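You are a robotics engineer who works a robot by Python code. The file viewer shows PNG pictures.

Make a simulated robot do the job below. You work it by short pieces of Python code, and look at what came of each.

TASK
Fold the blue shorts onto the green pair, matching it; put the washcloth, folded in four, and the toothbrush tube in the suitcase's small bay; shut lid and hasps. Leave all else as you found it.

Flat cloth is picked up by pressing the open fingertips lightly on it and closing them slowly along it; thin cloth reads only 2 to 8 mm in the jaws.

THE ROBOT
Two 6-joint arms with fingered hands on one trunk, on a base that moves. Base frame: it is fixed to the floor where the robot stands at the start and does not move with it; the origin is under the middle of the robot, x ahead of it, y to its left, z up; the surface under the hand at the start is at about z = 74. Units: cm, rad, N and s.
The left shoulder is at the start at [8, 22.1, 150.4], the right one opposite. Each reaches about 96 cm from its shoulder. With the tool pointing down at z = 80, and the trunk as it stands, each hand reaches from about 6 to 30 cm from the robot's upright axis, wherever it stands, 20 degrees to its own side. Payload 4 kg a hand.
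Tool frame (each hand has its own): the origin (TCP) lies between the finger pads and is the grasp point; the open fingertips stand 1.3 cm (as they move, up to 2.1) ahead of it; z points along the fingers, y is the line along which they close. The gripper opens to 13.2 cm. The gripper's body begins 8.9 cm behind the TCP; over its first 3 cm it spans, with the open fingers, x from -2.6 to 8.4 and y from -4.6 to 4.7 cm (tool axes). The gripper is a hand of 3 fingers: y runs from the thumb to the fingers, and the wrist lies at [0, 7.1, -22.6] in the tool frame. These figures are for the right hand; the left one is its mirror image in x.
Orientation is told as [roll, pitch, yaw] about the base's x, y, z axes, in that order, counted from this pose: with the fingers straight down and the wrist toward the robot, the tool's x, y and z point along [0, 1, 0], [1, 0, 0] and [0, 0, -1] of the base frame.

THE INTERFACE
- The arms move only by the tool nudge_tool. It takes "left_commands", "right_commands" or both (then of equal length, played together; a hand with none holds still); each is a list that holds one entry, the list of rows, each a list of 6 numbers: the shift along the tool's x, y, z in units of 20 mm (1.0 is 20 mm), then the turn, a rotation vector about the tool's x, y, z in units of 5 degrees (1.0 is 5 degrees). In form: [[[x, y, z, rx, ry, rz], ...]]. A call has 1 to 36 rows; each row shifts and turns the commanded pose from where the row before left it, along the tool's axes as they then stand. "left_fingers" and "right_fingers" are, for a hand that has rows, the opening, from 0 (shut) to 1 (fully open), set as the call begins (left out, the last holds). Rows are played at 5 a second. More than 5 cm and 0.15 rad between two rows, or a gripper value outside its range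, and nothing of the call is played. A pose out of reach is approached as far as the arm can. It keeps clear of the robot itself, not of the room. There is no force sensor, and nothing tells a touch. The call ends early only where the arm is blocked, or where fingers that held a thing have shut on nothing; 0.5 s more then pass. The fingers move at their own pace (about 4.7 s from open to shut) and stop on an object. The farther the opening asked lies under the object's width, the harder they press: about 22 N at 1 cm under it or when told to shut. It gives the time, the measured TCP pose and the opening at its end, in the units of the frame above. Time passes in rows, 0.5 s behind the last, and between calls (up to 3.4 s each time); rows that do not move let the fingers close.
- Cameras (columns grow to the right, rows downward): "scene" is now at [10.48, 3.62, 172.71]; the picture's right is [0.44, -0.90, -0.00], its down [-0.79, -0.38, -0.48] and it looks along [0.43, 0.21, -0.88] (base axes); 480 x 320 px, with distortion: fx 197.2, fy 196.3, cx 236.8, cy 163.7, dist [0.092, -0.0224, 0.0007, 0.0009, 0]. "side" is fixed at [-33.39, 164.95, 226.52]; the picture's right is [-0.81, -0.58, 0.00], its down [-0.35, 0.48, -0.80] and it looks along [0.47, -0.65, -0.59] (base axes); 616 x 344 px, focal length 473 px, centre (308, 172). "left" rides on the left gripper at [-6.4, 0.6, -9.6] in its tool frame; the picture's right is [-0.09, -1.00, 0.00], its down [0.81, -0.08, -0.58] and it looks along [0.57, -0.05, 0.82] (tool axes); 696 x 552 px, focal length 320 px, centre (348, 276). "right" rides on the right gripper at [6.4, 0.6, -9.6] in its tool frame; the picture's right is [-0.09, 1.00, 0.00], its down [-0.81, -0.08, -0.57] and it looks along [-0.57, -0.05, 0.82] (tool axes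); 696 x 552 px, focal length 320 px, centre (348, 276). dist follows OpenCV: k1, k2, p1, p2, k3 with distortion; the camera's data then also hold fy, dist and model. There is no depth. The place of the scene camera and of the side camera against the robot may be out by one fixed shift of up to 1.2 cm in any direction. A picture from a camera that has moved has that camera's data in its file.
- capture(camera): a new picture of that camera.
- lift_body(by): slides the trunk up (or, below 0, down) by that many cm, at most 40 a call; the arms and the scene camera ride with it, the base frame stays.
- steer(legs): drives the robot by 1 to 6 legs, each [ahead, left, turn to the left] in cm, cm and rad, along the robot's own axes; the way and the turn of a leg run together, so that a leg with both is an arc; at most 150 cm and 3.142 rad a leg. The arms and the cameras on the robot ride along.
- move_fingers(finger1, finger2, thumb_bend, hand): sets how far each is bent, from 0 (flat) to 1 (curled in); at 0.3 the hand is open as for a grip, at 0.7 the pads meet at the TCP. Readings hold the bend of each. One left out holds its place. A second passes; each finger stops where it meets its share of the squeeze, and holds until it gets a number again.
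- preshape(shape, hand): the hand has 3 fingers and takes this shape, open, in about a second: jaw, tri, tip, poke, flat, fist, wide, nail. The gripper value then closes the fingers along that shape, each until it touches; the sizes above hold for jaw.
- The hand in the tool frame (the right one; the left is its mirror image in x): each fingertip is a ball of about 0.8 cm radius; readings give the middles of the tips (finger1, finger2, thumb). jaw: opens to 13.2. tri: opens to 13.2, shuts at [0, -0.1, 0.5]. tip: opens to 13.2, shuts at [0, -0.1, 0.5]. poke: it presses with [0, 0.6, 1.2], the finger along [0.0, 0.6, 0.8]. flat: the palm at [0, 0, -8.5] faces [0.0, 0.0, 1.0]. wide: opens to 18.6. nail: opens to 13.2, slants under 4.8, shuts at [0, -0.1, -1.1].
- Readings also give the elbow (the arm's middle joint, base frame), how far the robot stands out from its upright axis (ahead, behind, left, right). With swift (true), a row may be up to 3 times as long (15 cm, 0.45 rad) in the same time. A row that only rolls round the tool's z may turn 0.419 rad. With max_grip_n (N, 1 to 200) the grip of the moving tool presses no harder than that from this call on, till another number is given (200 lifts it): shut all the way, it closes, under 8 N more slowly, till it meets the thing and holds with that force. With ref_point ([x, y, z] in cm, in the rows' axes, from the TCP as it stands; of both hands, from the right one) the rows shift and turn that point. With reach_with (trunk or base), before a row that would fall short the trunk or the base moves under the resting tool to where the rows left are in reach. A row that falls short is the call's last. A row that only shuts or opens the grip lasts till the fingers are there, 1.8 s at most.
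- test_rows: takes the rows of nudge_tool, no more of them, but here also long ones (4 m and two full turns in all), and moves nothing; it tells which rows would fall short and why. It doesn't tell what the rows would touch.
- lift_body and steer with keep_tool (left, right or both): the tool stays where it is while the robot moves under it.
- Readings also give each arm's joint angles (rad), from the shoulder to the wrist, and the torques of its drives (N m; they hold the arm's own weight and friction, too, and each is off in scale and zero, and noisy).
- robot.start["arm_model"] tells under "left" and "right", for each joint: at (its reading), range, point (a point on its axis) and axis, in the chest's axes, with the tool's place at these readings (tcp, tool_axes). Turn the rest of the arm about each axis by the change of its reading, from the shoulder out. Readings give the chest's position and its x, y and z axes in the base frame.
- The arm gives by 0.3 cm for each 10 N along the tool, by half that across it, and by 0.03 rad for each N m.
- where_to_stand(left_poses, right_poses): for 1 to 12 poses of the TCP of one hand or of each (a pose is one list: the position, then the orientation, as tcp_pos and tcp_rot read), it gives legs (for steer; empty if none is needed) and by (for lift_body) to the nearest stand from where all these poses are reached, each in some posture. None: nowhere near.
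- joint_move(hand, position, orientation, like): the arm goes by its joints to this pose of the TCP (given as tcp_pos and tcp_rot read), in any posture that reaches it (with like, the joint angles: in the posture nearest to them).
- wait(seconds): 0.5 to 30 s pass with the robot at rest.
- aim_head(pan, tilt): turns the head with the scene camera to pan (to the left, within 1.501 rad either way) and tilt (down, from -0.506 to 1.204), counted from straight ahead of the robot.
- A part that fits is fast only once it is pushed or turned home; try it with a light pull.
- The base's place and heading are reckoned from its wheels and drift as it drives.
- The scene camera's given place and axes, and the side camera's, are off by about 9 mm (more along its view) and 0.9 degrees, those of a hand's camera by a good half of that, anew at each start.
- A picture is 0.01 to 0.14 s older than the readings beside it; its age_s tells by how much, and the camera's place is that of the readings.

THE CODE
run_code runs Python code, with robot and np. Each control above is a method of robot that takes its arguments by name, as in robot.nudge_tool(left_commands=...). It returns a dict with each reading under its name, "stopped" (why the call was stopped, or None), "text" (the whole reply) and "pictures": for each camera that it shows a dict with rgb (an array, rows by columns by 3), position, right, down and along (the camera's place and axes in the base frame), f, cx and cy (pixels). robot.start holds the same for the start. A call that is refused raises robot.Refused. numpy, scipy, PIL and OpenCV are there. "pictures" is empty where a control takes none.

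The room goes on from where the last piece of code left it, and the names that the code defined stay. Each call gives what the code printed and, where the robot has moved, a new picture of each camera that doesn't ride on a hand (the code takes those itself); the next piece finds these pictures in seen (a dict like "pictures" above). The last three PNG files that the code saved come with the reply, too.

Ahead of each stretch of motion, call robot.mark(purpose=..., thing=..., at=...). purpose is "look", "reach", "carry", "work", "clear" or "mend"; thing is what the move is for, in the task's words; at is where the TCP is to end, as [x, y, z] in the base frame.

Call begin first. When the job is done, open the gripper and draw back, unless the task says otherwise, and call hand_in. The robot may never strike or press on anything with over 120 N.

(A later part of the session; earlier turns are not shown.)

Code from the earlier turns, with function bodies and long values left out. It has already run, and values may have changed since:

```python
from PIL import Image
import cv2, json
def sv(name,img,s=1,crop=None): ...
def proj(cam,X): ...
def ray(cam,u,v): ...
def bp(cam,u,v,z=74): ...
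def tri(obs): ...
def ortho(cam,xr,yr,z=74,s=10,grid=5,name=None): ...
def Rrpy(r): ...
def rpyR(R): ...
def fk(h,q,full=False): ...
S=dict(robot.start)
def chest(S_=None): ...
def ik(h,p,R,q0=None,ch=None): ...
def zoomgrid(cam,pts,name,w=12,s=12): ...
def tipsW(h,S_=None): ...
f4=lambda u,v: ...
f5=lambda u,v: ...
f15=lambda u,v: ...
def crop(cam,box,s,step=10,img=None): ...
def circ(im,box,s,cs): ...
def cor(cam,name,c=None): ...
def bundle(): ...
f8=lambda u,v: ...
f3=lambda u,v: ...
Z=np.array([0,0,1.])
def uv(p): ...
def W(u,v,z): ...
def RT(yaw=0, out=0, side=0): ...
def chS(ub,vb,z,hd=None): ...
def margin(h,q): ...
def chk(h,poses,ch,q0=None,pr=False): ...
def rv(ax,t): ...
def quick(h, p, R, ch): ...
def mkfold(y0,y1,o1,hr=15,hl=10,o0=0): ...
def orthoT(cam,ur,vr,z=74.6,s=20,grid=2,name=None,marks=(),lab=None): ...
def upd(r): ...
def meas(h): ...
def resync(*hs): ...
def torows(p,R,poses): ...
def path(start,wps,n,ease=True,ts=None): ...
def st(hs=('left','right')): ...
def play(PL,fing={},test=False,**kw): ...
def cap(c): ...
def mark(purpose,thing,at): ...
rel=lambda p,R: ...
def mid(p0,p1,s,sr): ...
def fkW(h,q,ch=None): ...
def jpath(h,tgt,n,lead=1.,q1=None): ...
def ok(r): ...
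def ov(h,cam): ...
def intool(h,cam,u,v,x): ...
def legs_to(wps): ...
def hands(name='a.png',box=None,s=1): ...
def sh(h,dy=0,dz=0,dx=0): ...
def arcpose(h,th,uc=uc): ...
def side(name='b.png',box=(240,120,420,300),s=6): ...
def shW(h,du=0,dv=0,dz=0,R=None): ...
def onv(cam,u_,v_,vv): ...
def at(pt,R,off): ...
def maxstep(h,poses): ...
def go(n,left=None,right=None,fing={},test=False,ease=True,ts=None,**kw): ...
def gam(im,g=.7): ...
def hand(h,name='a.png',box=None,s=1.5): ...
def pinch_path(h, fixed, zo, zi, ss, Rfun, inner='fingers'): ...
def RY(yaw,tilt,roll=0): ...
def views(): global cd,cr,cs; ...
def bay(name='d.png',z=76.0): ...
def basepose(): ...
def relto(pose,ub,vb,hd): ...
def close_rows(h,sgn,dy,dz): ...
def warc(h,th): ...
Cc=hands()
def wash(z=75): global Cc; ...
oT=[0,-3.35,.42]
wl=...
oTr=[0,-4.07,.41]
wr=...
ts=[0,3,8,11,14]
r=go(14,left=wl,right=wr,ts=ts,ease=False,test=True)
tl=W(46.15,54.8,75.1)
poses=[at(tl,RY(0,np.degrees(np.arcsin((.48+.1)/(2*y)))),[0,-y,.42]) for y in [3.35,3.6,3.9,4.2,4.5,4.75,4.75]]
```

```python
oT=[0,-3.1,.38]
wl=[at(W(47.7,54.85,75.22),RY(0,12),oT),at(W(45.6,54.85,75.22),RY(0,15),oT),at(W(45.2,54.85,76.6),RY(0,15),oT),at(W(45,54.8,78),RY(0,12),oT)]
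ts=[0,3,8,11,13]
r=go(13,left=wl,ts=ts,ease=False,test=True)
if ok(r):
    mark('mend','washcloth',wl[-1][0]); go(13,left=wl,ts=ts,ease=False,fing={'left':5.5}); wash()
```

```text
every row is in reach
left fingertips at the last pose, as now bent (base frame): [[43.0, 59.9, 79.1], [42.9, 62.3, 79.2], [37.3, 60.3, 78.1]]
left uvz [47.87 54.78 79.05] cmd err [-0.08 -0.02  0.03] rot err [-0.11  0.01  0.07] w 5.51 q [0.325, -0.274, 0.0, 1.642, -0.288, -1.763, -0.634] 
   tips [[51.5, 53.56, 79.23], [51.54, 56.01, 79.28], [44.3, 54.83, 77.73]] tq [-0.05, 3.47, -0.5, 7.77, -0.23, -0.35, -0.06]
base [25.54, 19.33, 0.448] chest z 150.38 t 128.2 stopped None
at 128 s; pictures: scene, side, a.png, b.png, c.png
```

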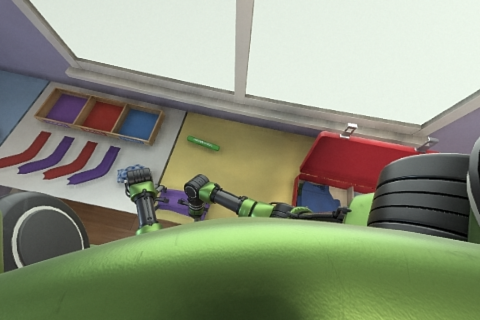

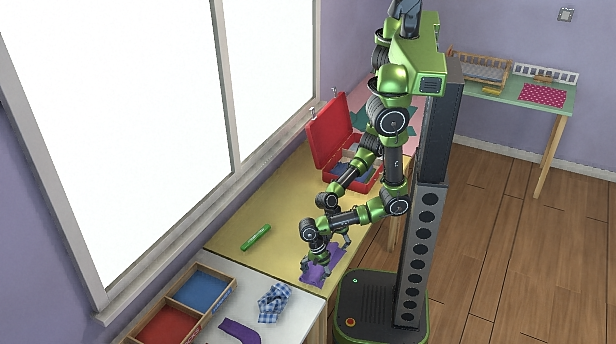

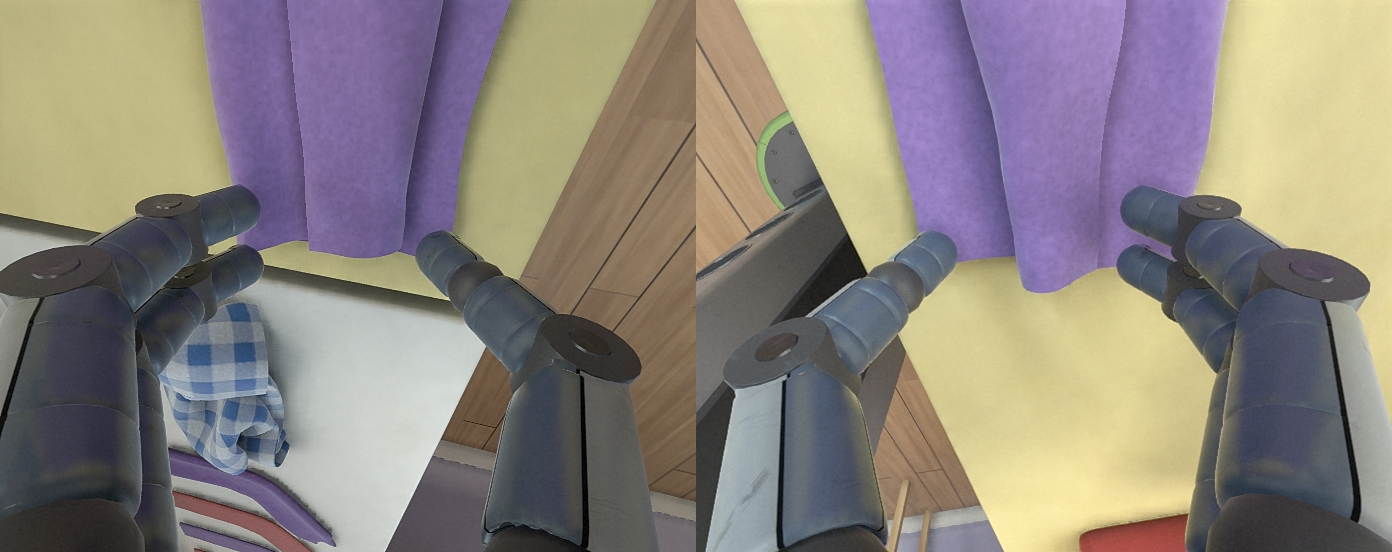

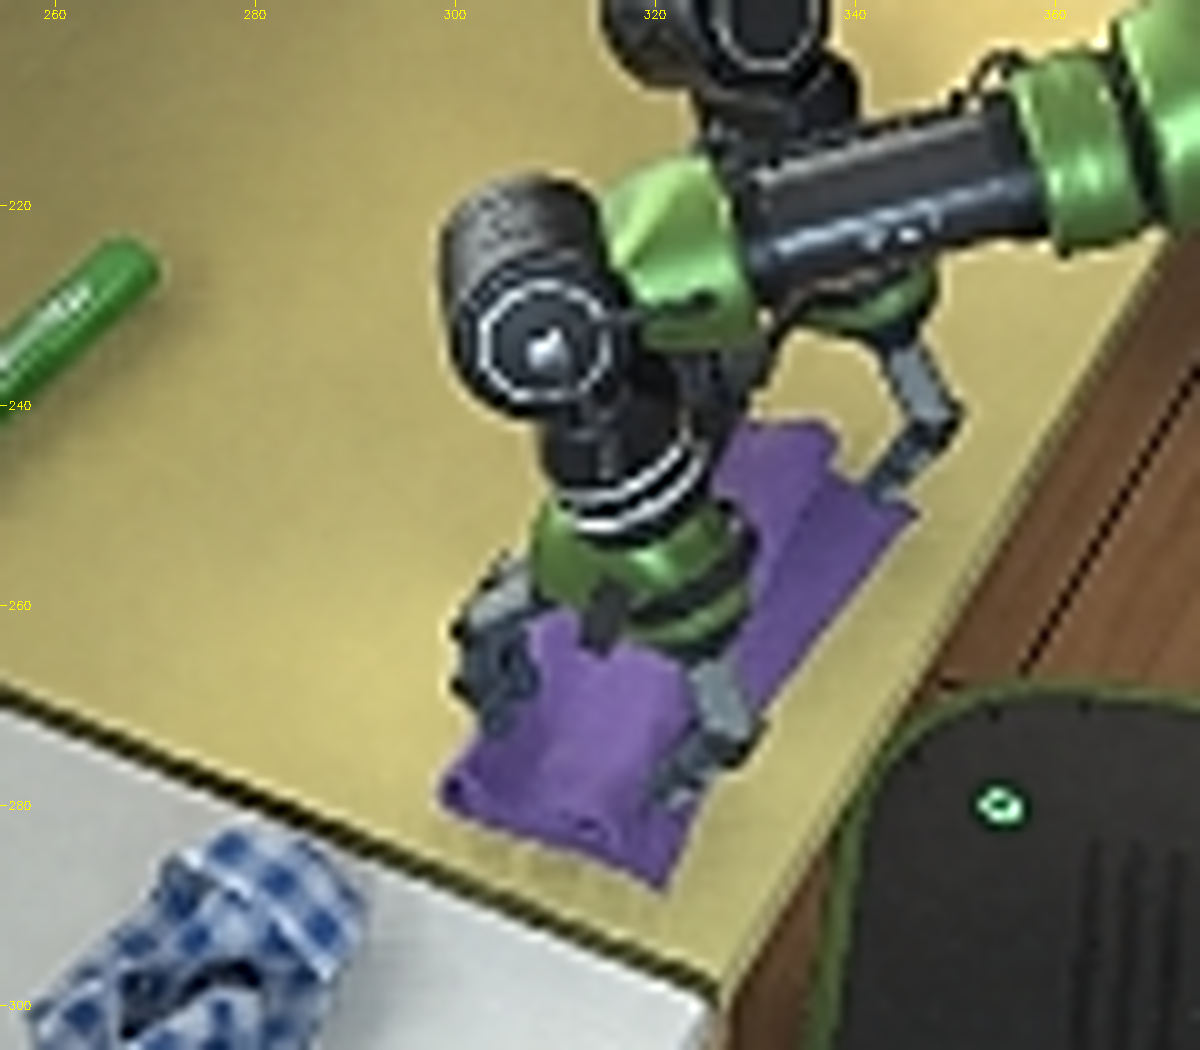

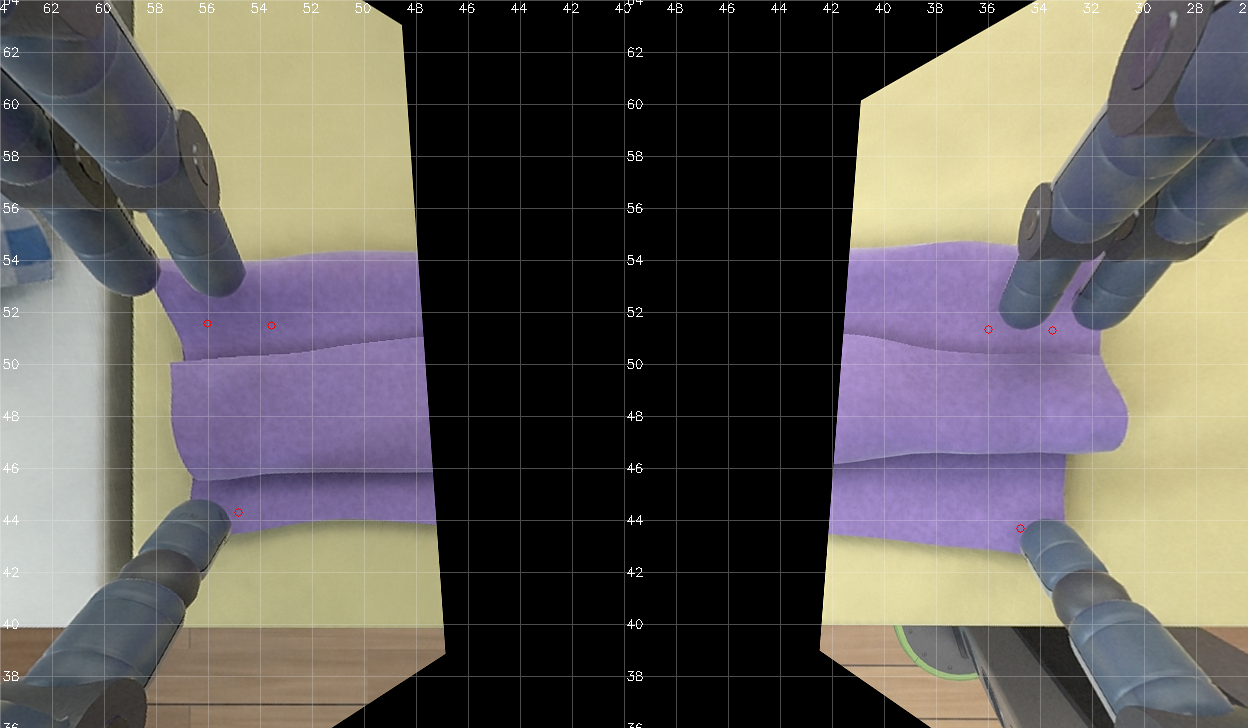

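```python
oL=[0,-3.3,.42]; oR=[0,-2.9,.42]
gL=at(W(44.7,54.5,75.45),RY(0,3.6),oL); gR=at(W(45.65,34.9,75.45),RY(0,4.1),oR)
print(uv(gL[0]+gL[1]@[0,3.25,.53]),uv(gR[0]+gR[1]@[0,2.85,.53]))
wl=[(gL[0]+Z*1.8,RY(0,7)),gL]; wr=[(gR[0]+Z*1.6,RY(0,5)),gR]
r=go(10,left=wl,right=wr,ts=[0,1,2],test=True)
if ok(r):
    mark('mend','washcloth',gR[0]); go(10,left=wl,right=wr,ts=[0,1,2],fing={'left':4.85,'right':4.1}); Cc=hands(box=(120,80,580,400),s=1.5)
```

```text
[51.24 54.5  75.75] [51.39 34.9  75.75]
every row is in reach
left fingertips at the last pose, as now bent (base frame): [[43.9, 59.7, 75.7], [43.6, 62.1, 75.7], [36.4, 59.9, 75.4]]
right fingertips at the last pose, as now bent (base frame): [[46.8, 42.8, 75.9], [47.2, 40.4, 75.9], [39.5, 40.6, 75.4]]
left uvz [47.9  54.48 76.09] cmd err [-0.07 -0.02  0.01] rot err [-0.09 -0.2   0.08] w 4.86 q [0.248, -0.175, 0.0, 1.447, -0.328, -1.815, -0.55] 
   tips [[51.07, 53.29, 75.79], [51.12, 55.72, 75.84], [44.6, 54.51, 75.49]] tq [-0.36, 3.77, -0.43, 6.81, -0.1, -0.35, -0.05]
right uvz [48.44 34.94 76.11] cmd err [-0.07  0.04  0.03] rot err [ 0.14 -0.18 -0.01] w 4.1 q [-0.97, 0.115, 0.0, 1.134, 0.597, -1.47, 1.15] 
   tips [[51.43, 36.16, 75.81], [51.29, 33.74, 75.76], [45.57, 34.94, 75.47]] tq [0.36, 11.44, 0.09, 6.26, 0.38, -0.13, -0.19]
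base [25.54, 19.33, 0.448] chest z 150.39 t 130.5 stopped None
at 131 s; pictures: scene, side, a.png
```

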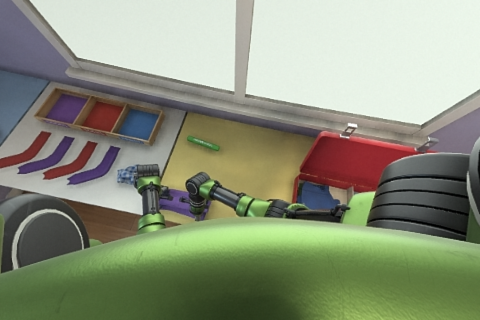

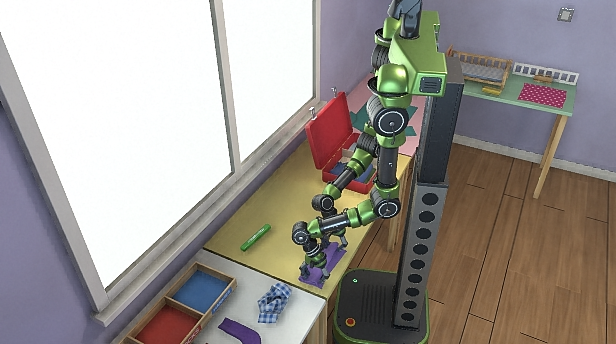

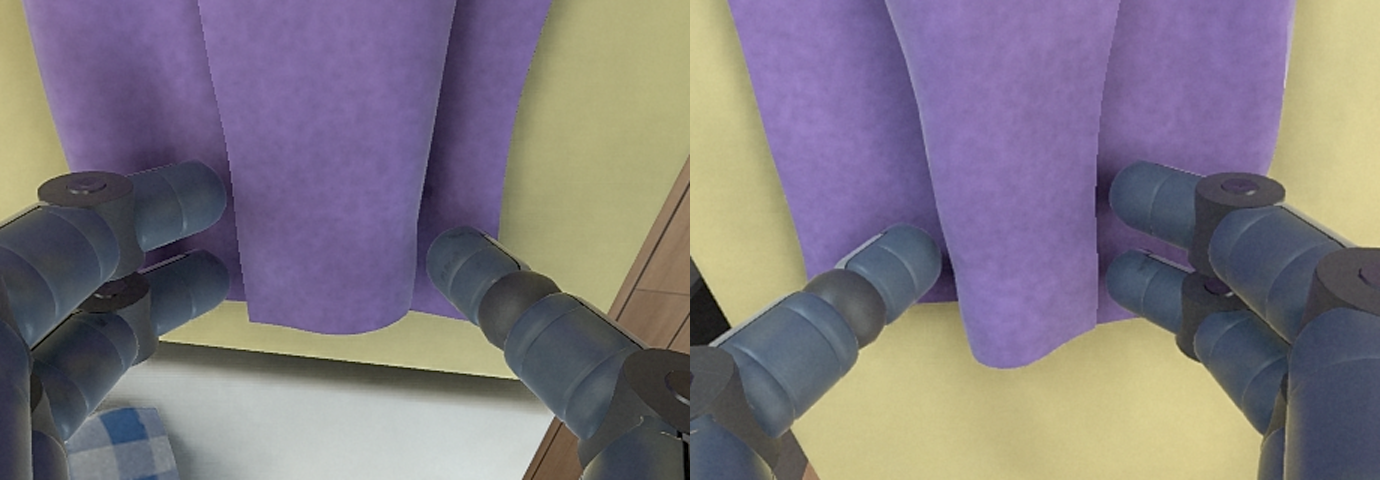

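```python
dzs=[.02,.04,.06,.08,.1,.1,.1,.1,.1]
PL={'left':close_rows('left',-1,[.25,.5,.75,1,1.25,1.5,1.7,1.8,1.8],dzs),'right':close_rows('right',-1,[.25,.5,.75,1,1.25,1.45,1.5,1.5,1.5],dzs)}
mark('mend','washcloth',PL['right'][-1][0])
play(PL,fing={'left':0,'right':0}); print(S['left_fingertips'],S['right_fingertips'])
Cc=hands(box=(120,80,580,400),s=1.5); side('b.png',(285,230,355,300),15);
```

```text
left uvz [46.15 54.5  76.3 ] cmd err [-0.02 -0.    0.12] rot err [-0.07 -0.31  0.08] w 0.03 q [0.283, -0.215, 0.0, 1.489, -0.346, -1.805, -0.583] 
   tips [[47.34, 53.29, 75.73], [47.27, 55.68, 75.74], [44.72, 54.54, 75.63]] tq [-0.81, 2.71, -0.13, 7.57, -0.3, -0.53, 0.02]
right uvz [46.94 34.92 76.25] cmd err [-0.07  0.02  0.07] rot err [ 0.14 -0.18 -0.01] w 0.0 q [-1.007, 0.101, 0.0, 1.157, 0.606, -1.457, 1.183] 
   tips [[47.53, 36.02, 75.71], [47.57, 33.72, 75.68], [45.83, 34.96, 75.65]] tq [-0.21, 11.05, 0.64, 6.01, 0.3, -0.23, -0.08]
base [25.54, 19.33, 0.448] chest z 150.39 t 132.9 stopped None
[[-1.21, 1.15, 0.65], [1.18, 1.08, 0.63], [0.05, -1.47, 0.57]] [[1.1, 0.55, 0.59], [-1.2, 0.58, 0.61], [0.04, -1.15, 0.52]]
at 133 s; pictures: scene, side, a.png, b.png
```

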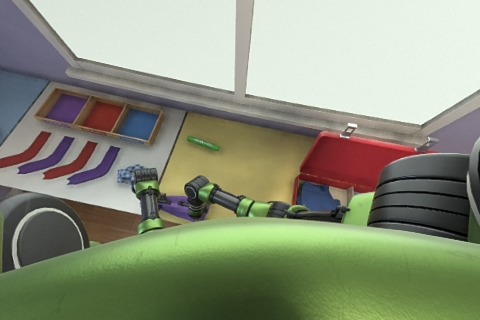

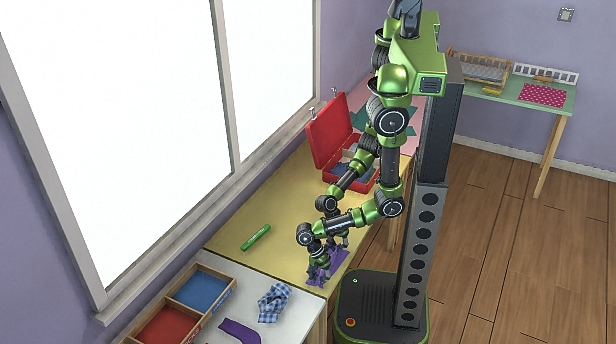

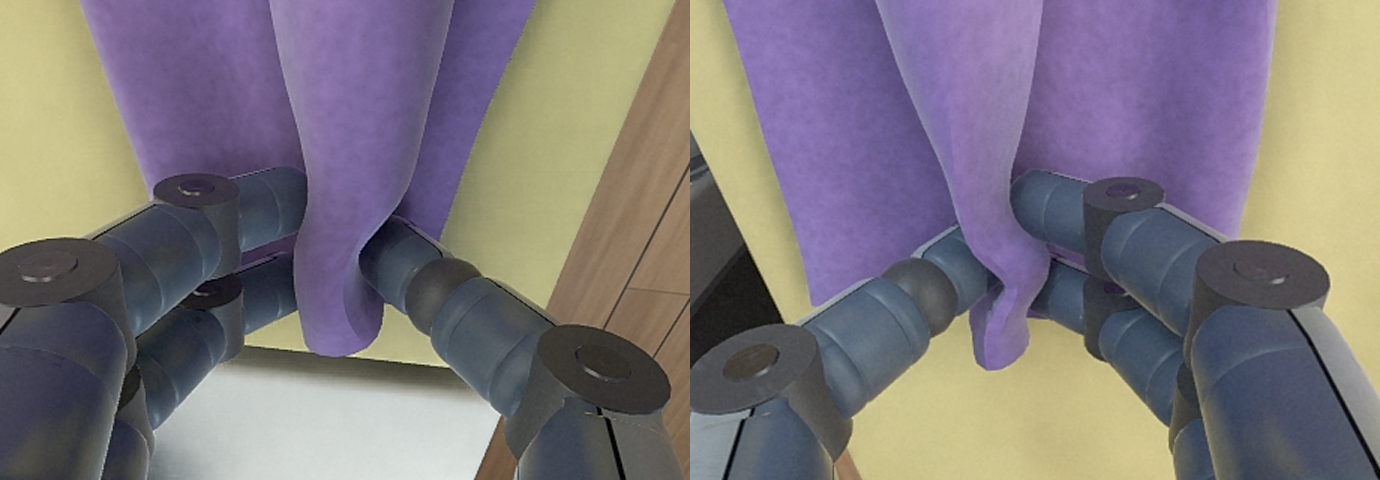

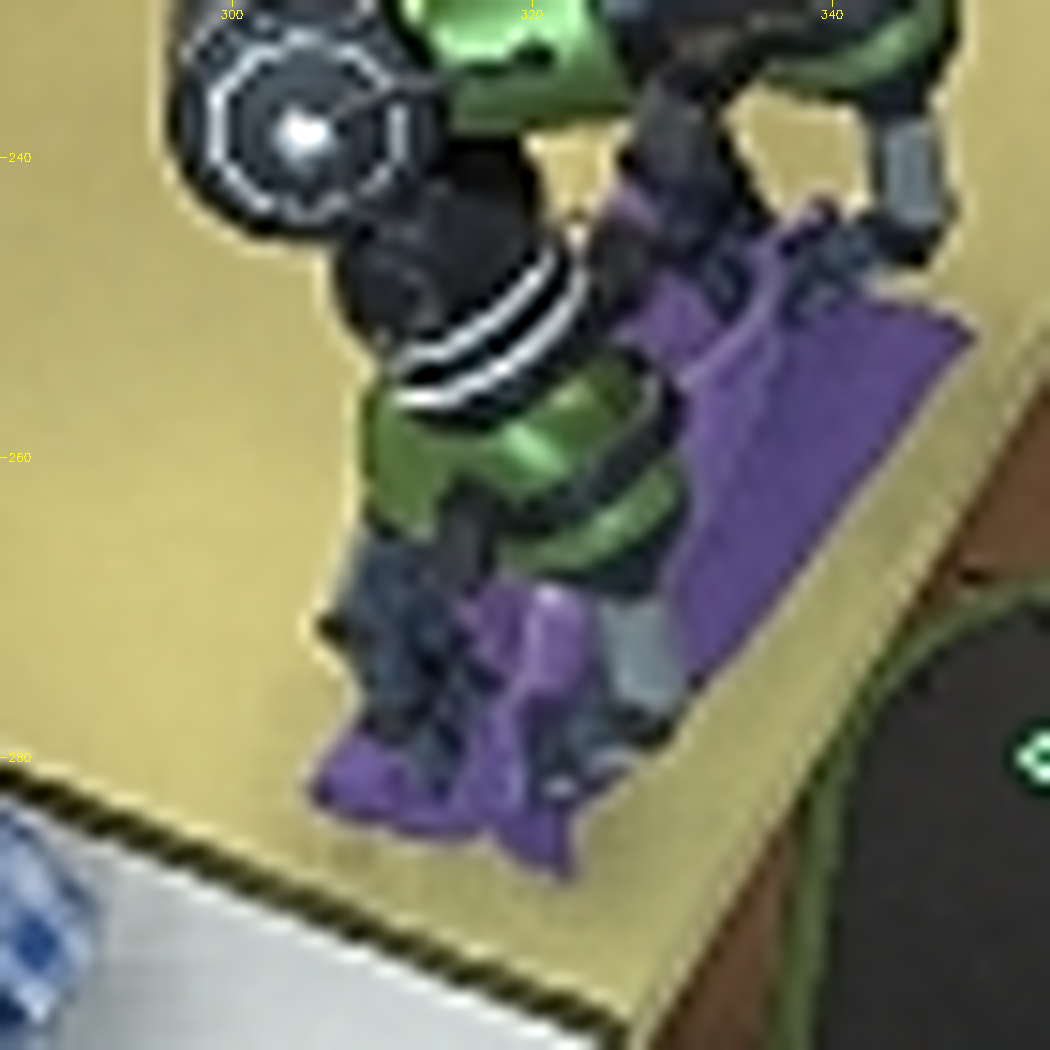

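```python
wl=[(W(47.3,54.5,79.5),RY(0,13)),(W(52.5,54.4,82.5),RY(0,18))]; wr=[(W(48,34.95,79.5),RY(0,13)),(W(53.3,35.0,82.8),RY(0,18))]
r=go(10,left=wl,right=wr,test=True)
if ok(r):
    mark('mend','washcloth',wr[-1][0]); go(10,left=wl,right=wr); print(S['left_fingertips'],S['right_fingertips']); wash(74.6)
```

```text
every row is in reach
left fingertips at the last pose, as now bent (base frame): [[45.9, 59.9, 82.3], [45.4, 62.2, 82.3], [43.6, 60.8, 81.7]]
right fingertips at the last pose, as now bent (base frame): [[48.5, 43.1, 82.5], [48.8, 40.7, 82.4], [47.2, 41.7, 82.2]]
left uvz [52.4  54.4  82.54] cmd err [-0.1  -0.    0.04] rot err [0.09 0.14 0.13] w 0.14 q [0.267, -0.262, 0.0, 1.74, -0.213, -1.799, -0.592] 
   tips [[53.48, 53.16, 82.23], [53.39, 55.54, 82.21], [51.26, 54.38, 81.7]] tq [-0.62, 3.54, -0.41, 8.91, -0.15, -0.22, -0.01]
right uvz [53.2  35.01 82.86] cmd err [-0.1   0.01  0.06] rot err [-0.15 -0.13  0.15] w 0.0 q [-0.993, 0.045, 0.0, 1.445, 0.367, -1.595, 1.293] 
   tips [[53.87, 36.18, 82.5], [53.94, 33.81, 82.46], [52.31, 35.02, 82.13]] tq [0.59, 10.98, 0.47, 6.56, 0.0, -0.25, -0.06]
base [25.54, 19.33, 0.448] chest z 150.38 t 135.8 stopped None
[[-1.24, 0.93, 0.62], [1.14, 0.84, 0.62], [-0.02, -1.34, 0.45]] [[1.17, 0.53, 0.55], [-1.2, 0.58, 0.61], [0.02, -1.07, 0.42]]
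at 136 s; pictures: scene, side, a.png, b.png, c.png
```

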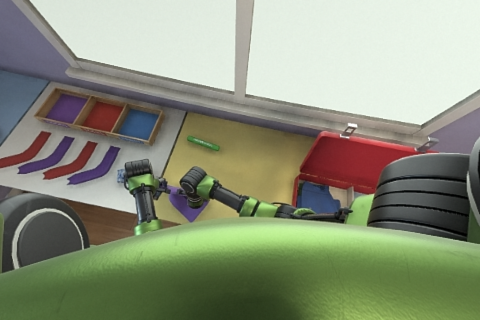

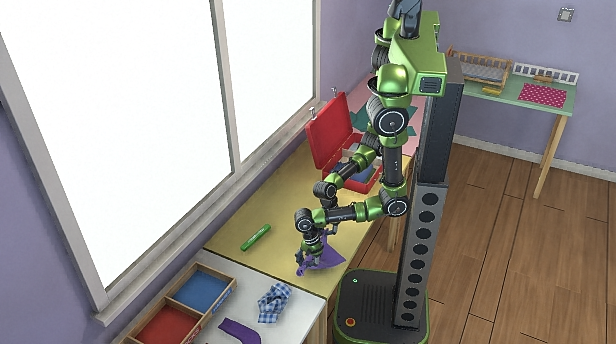

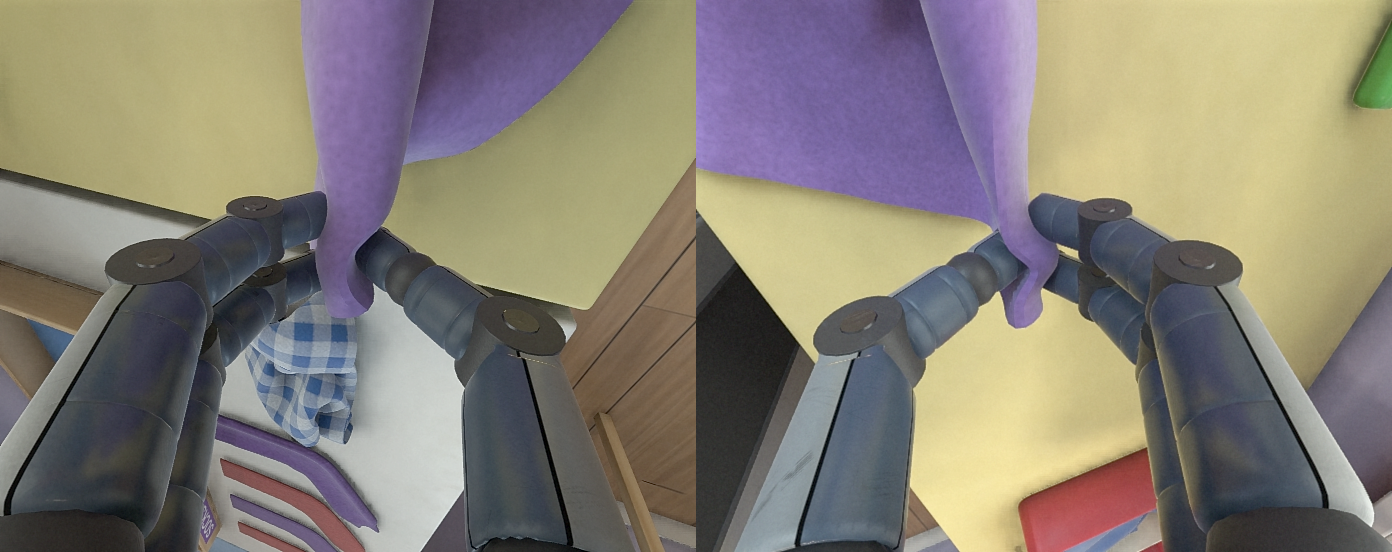

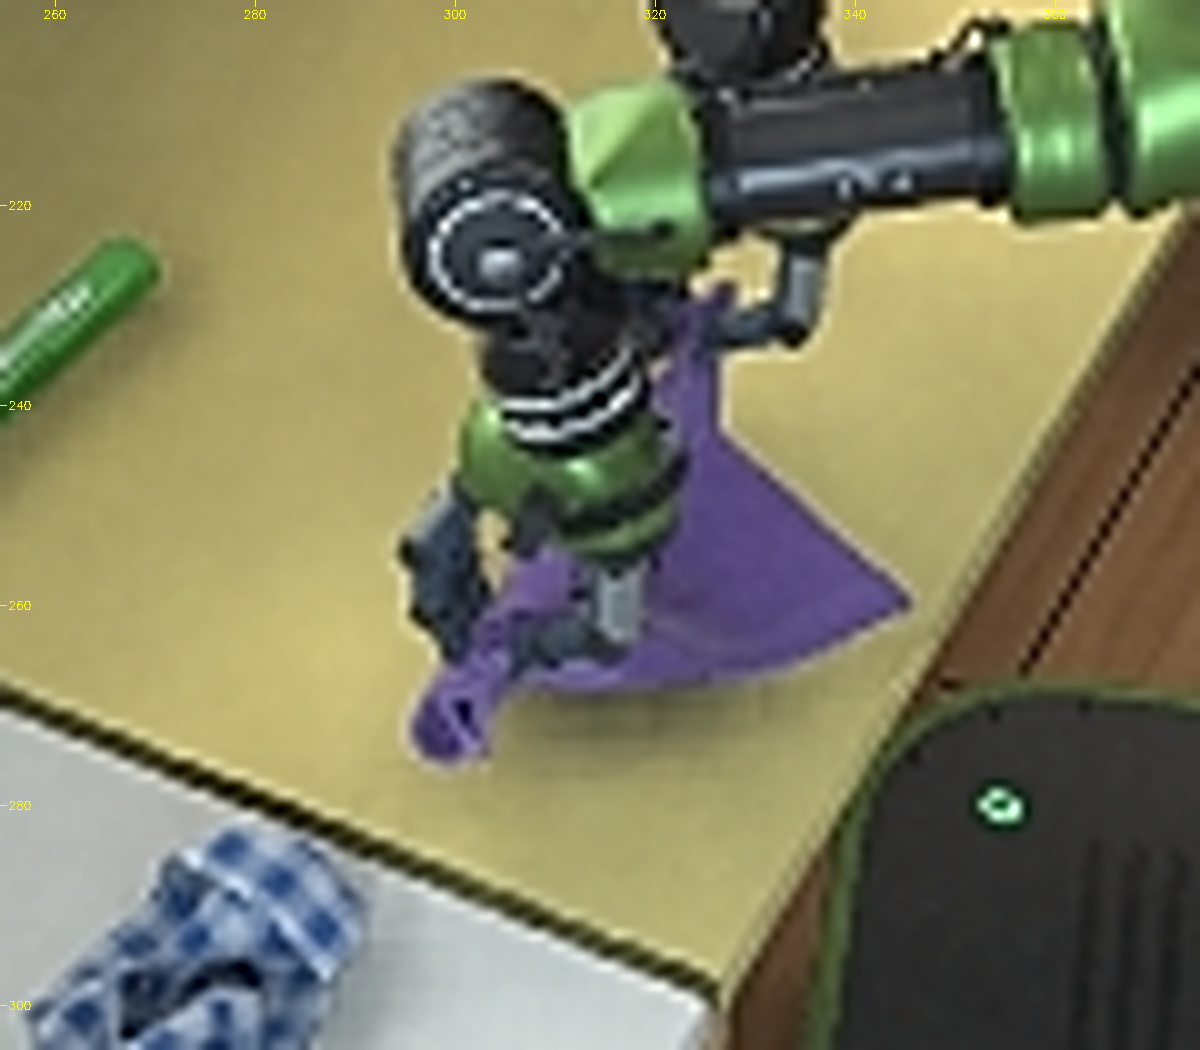

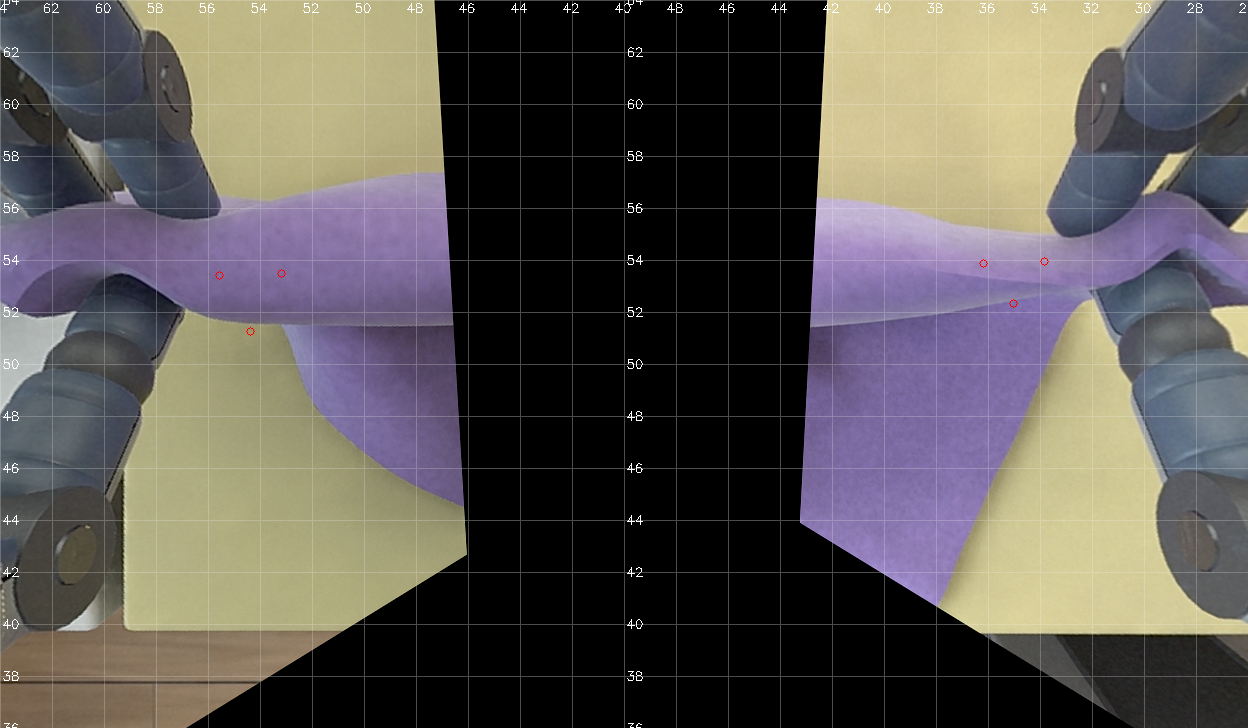

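```python
wl=[(W(56.5,54.2,81.5),RY(0,14)),(W(59.5,54.0,78.5),RY(0,5))]; wr=[(W(58,35,82),RY(0,14)),(W(62,34.8,78.5),RY(0,5))]
r=go(10,left=wl,right=wr,test=True)
if ok(r):
    mark('mend','washcloth',wl[-1][0]); go(10,left=wl,right=wr)
    go(12,left=[shW('left',0,0,.2),(W(60,54,83),RY(0,16))],ts=[0,1,2],ease=False,fing={'left':5})
    Cc=hands(); side('b.png',(255,200,375,305),10)
    a_=orthoT(Cc['left'],(38,74),(38,64),z=74.6,s=24); b_=orthoT(Cc['right'],(38,74),(26,50),z=74.6,s=24)
    Image.fromarray(gam(np.hstack([a_,b_]))).save('c.png')
```

```text
every row is in reach
left fingertips at the last pose, as now bent (base frame): [[52.8, 60.4, 78.0], [52.4, 62.8, 78.0], [50.4, 61.3, 77.9]]
right fingertips at the last pose, as now bent (base frame): [[57.0, 44.1, 78.1], [57.4, 41.7, 78.0], [55.7, 42.7, 78.1]]
left uvz [59.43 53.98 78.53] cmd err [-0.07 -0.02  0.03] rot err [-0.1  -0.11  0.2 ] w 0.16 q [0.084, 0.056, 0.0, 1.288, -0.234, -1.906, -0.405] 
   tips [[60.41, 52.75, 78.0], [60.26, 55.19, 78.17], [58.13, 53.96, 77.96]] tq [0.69, 7.37, -0.25, 7.32, -0.17, -0.51, -0.06]
right uvz [61.93 34.81 78.59] cmd err [-0.07  0.01  0.09] rot err [ 0.04 -0.27  0.09] w 0.0 q [-0.688, 0.25, 0.0, 1.038, 0.499, -1.637, 0.941] 
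   tips [[62.51, 35.98, 78.09], [62.48, 33.6, 77.98], [60.91, 34.82, 78.07]] tq [-0.12, 13.31, 0.14, 6.19, 0.19, -0.36, -0.02]
base [25.54, 19.33, 0.448] chest z 150.38 t 138.3 stopped None
left uvz [59.88 53.97 83.08] cmd err [-0.12 -0.03  0.08] rot err [-0.19 -0.24  0.14] w 5.08 q [0.129, -0.082, 0.0, 1.592, -0.18, -1.883, -0.463] 
   tips [[63.16, 52.75, 83.53], [63.2, 55.15, 83.46], [56.77, 53.94, 81.64]] tq [0.36, 5.44, -0.62, 8.07, 0.0, -0.06, -0.03]
base [25.54, 19.33, 0.448] chest z 150.38 t 141.9 stopped None
at 142 s; pictures: scene, side, a.png, b.png, c.png
```

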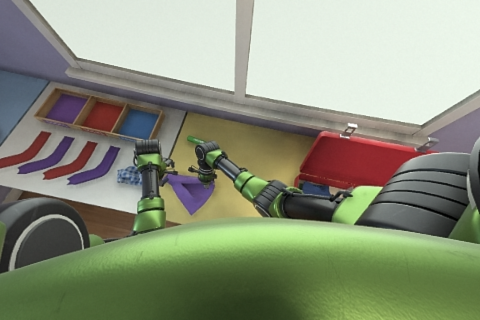

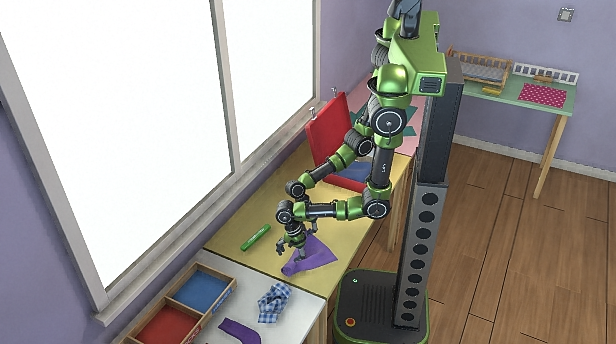

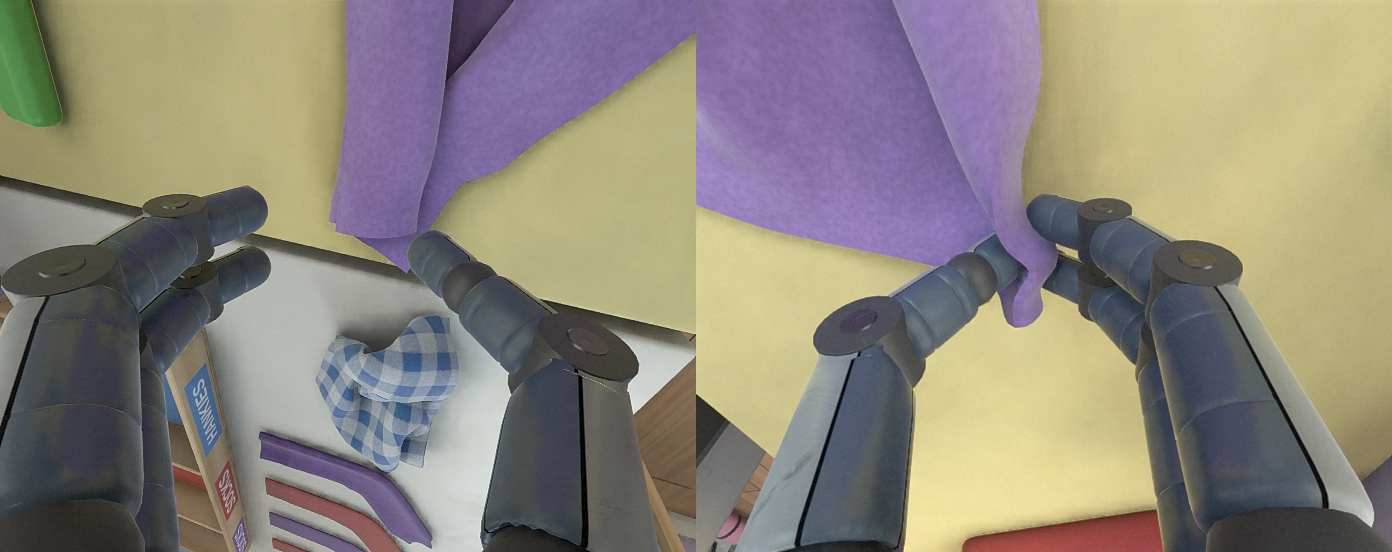

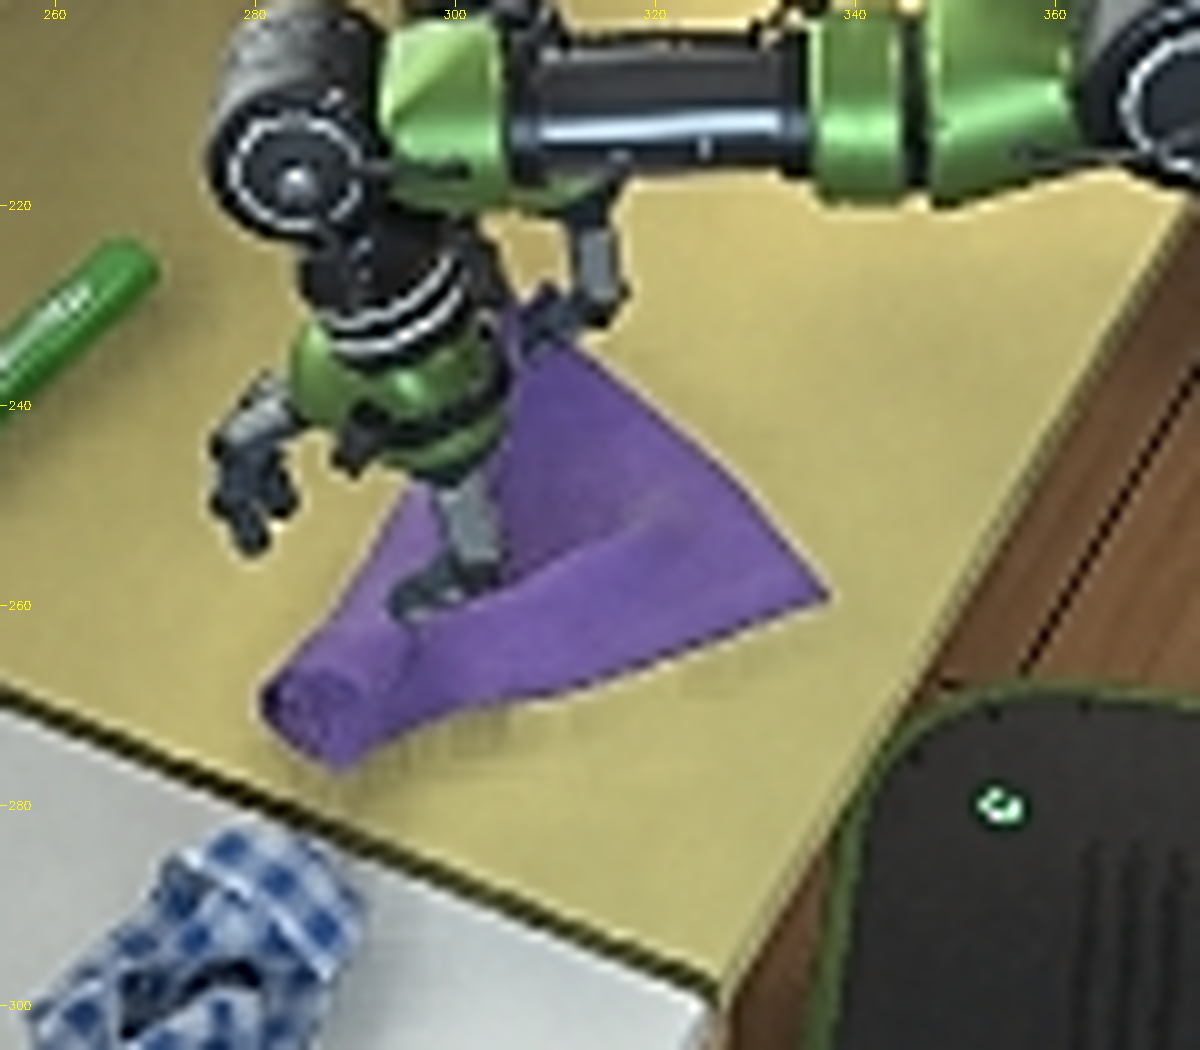

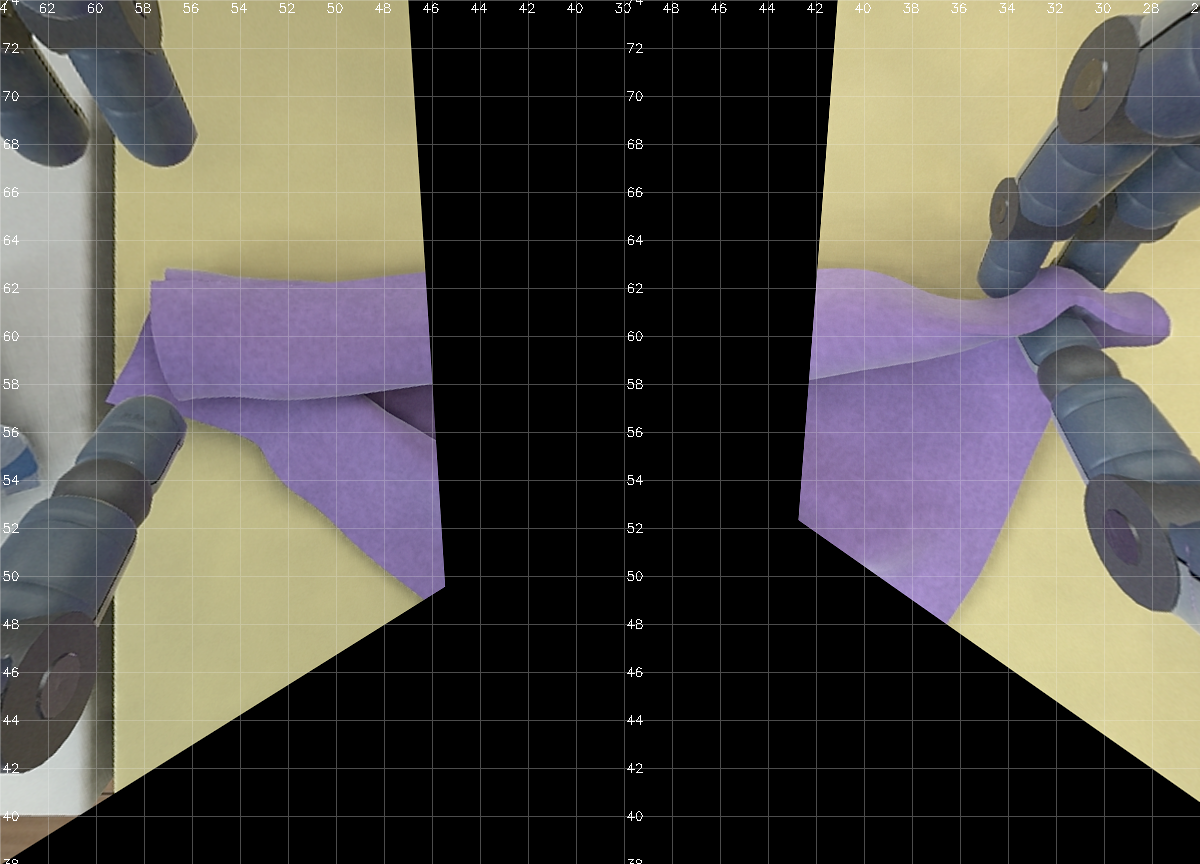

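```python
st()
```

```text
left uvz [59.88 53.97 83.08] cmd err [-0.12 -0.03  0.08] rot err [-0.19 -0.24  0.14] w 5.08 q [0.129, -0.082, 0.0, 1.592, -0.18, -1.883, -0.463] 
   tips [[63.16, 52.75, 83.53], [63.2, 55.15, 83.46], [56.77, 53.94, 81.64]] tq [0.36, 5.44, -0.62, 8.07, 0.0, -0.06, -0.03]
right uvz [61.89 34.78 78.6 ] cmd err [-0.11 -0.02  0.1 ] rot err [-0.08 -0.28  0.08] w 0.0 q [-0.688, 0.25, 0.0, 1.038, 0.499, -1.637, 0.941] 
   tips [[62.46, 35.95, 78.1], [62.44, 33.57, 77.99], [60.86, 34.8, 78.08]] tq [0.1, 14.78, 0.14, 5.65, 0.26, -0.29, -0.08]
base [25.54, 19.33, 0.448] chest z 150.38 t 141.9 stopped None
at 142 s; pictures: none, as the robot has not moved
```

```python
wash(75.3)
```

```text
at 142 s; pictures: a.png, b.png, c.png
```

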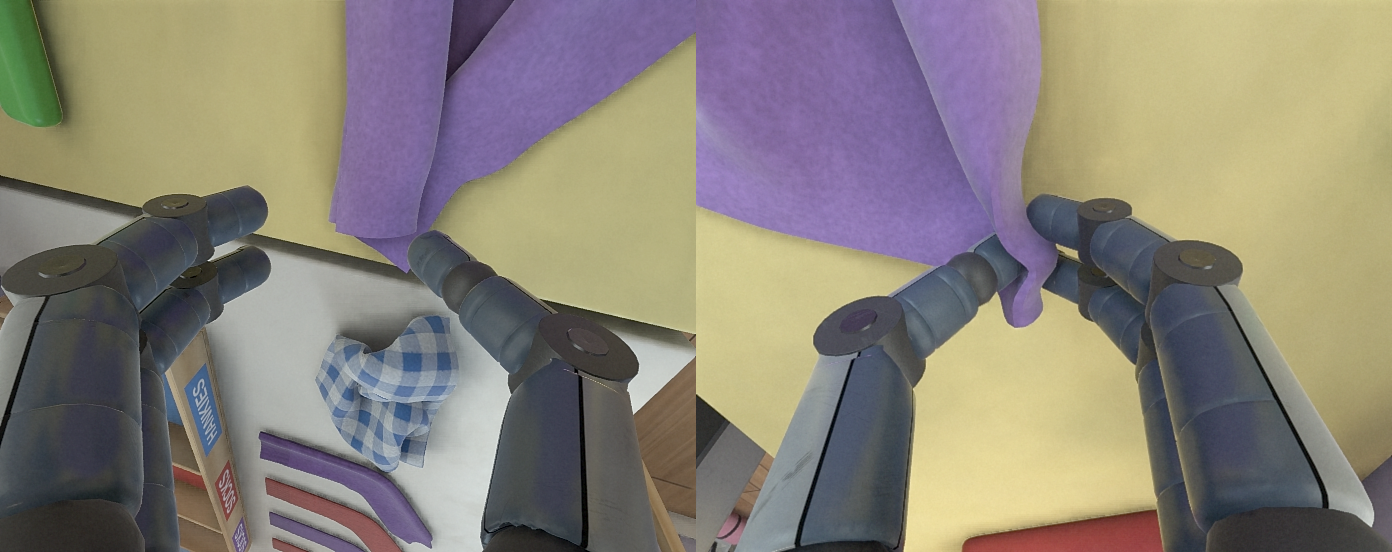

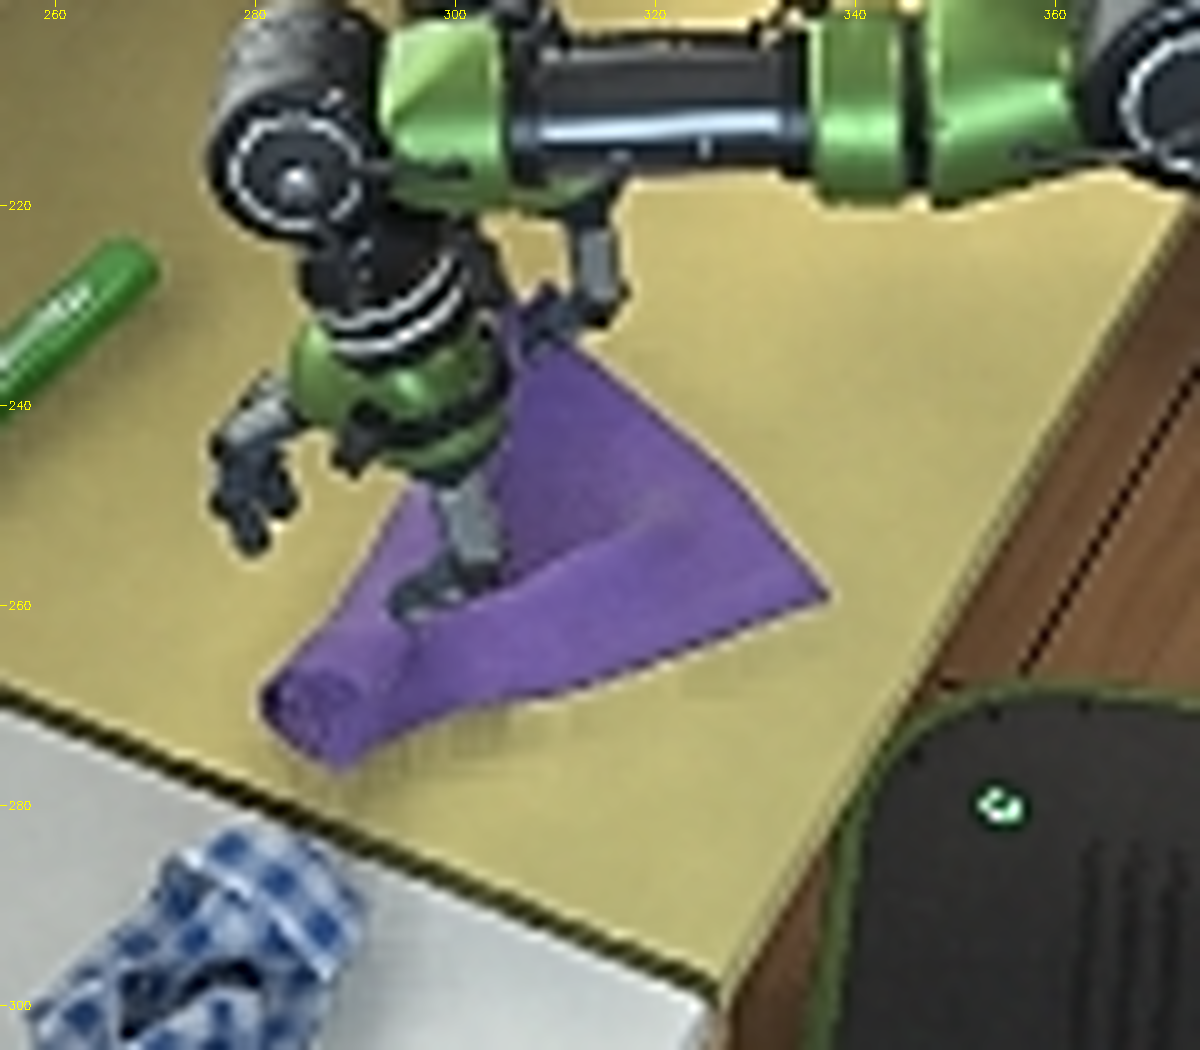

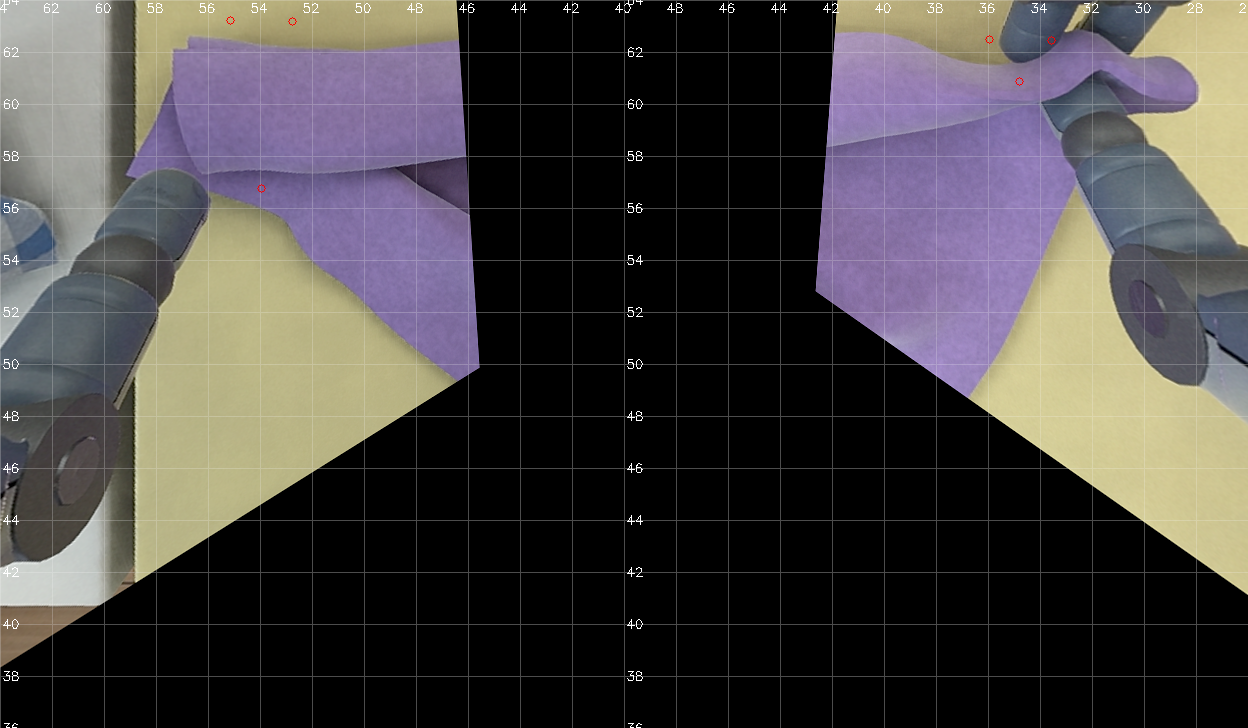

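```python
cl=cap('left'); cs=cap('scene'); cd=cap('side')
im=cl['rgb'][0:300,300:600]
Image.fromarray(gam(cv2.resize(np.ascontiguousarray(im),None,fx=3.5,fy=3.5,interpolation=cv2.INTER_CUBIC),.75)).save('a.png')
# average several side pictures for less grain
ims=[cap('side')['rgb'].astype(float) for i in range(8)]
m=np.mean(ims,0)
b=m[225:285,272:345]
b=cv2.resize(b,None,fx=16,fy=16,interpolation=cv2.INTER_LANCZOS4)
Image.fromarray(gam(np.clip(b,0,255).astype(np.uint8),.7)).save('b.png')
ims=[cap('scene')['rgb'].astype(float) for i in range(8)]
m=np.mean(ims,0)
print(proj(cs,W(60,57,75)),proj(cs,W(44,40,75)),proj(cs,W(62,33,78)))
p=proj(cs,W(55,46,75)).astype(int)
b=m[p[1]-40:p[1]+40,p[0]-45:p[0]+45]
b=cv2.resize(b,None,fx=12,fy=12,interpolation=cv2.INTER_LANCZOS4)
Image.fromarray(gam(np.clip(b,0,255).astype(np.uint8),.7)).save('c.png')
```

```text
[167.14 176.16] [189.79 214.91] [213.49 180.72]
at 142 s; pictures: a.png, b.png, c.png
```

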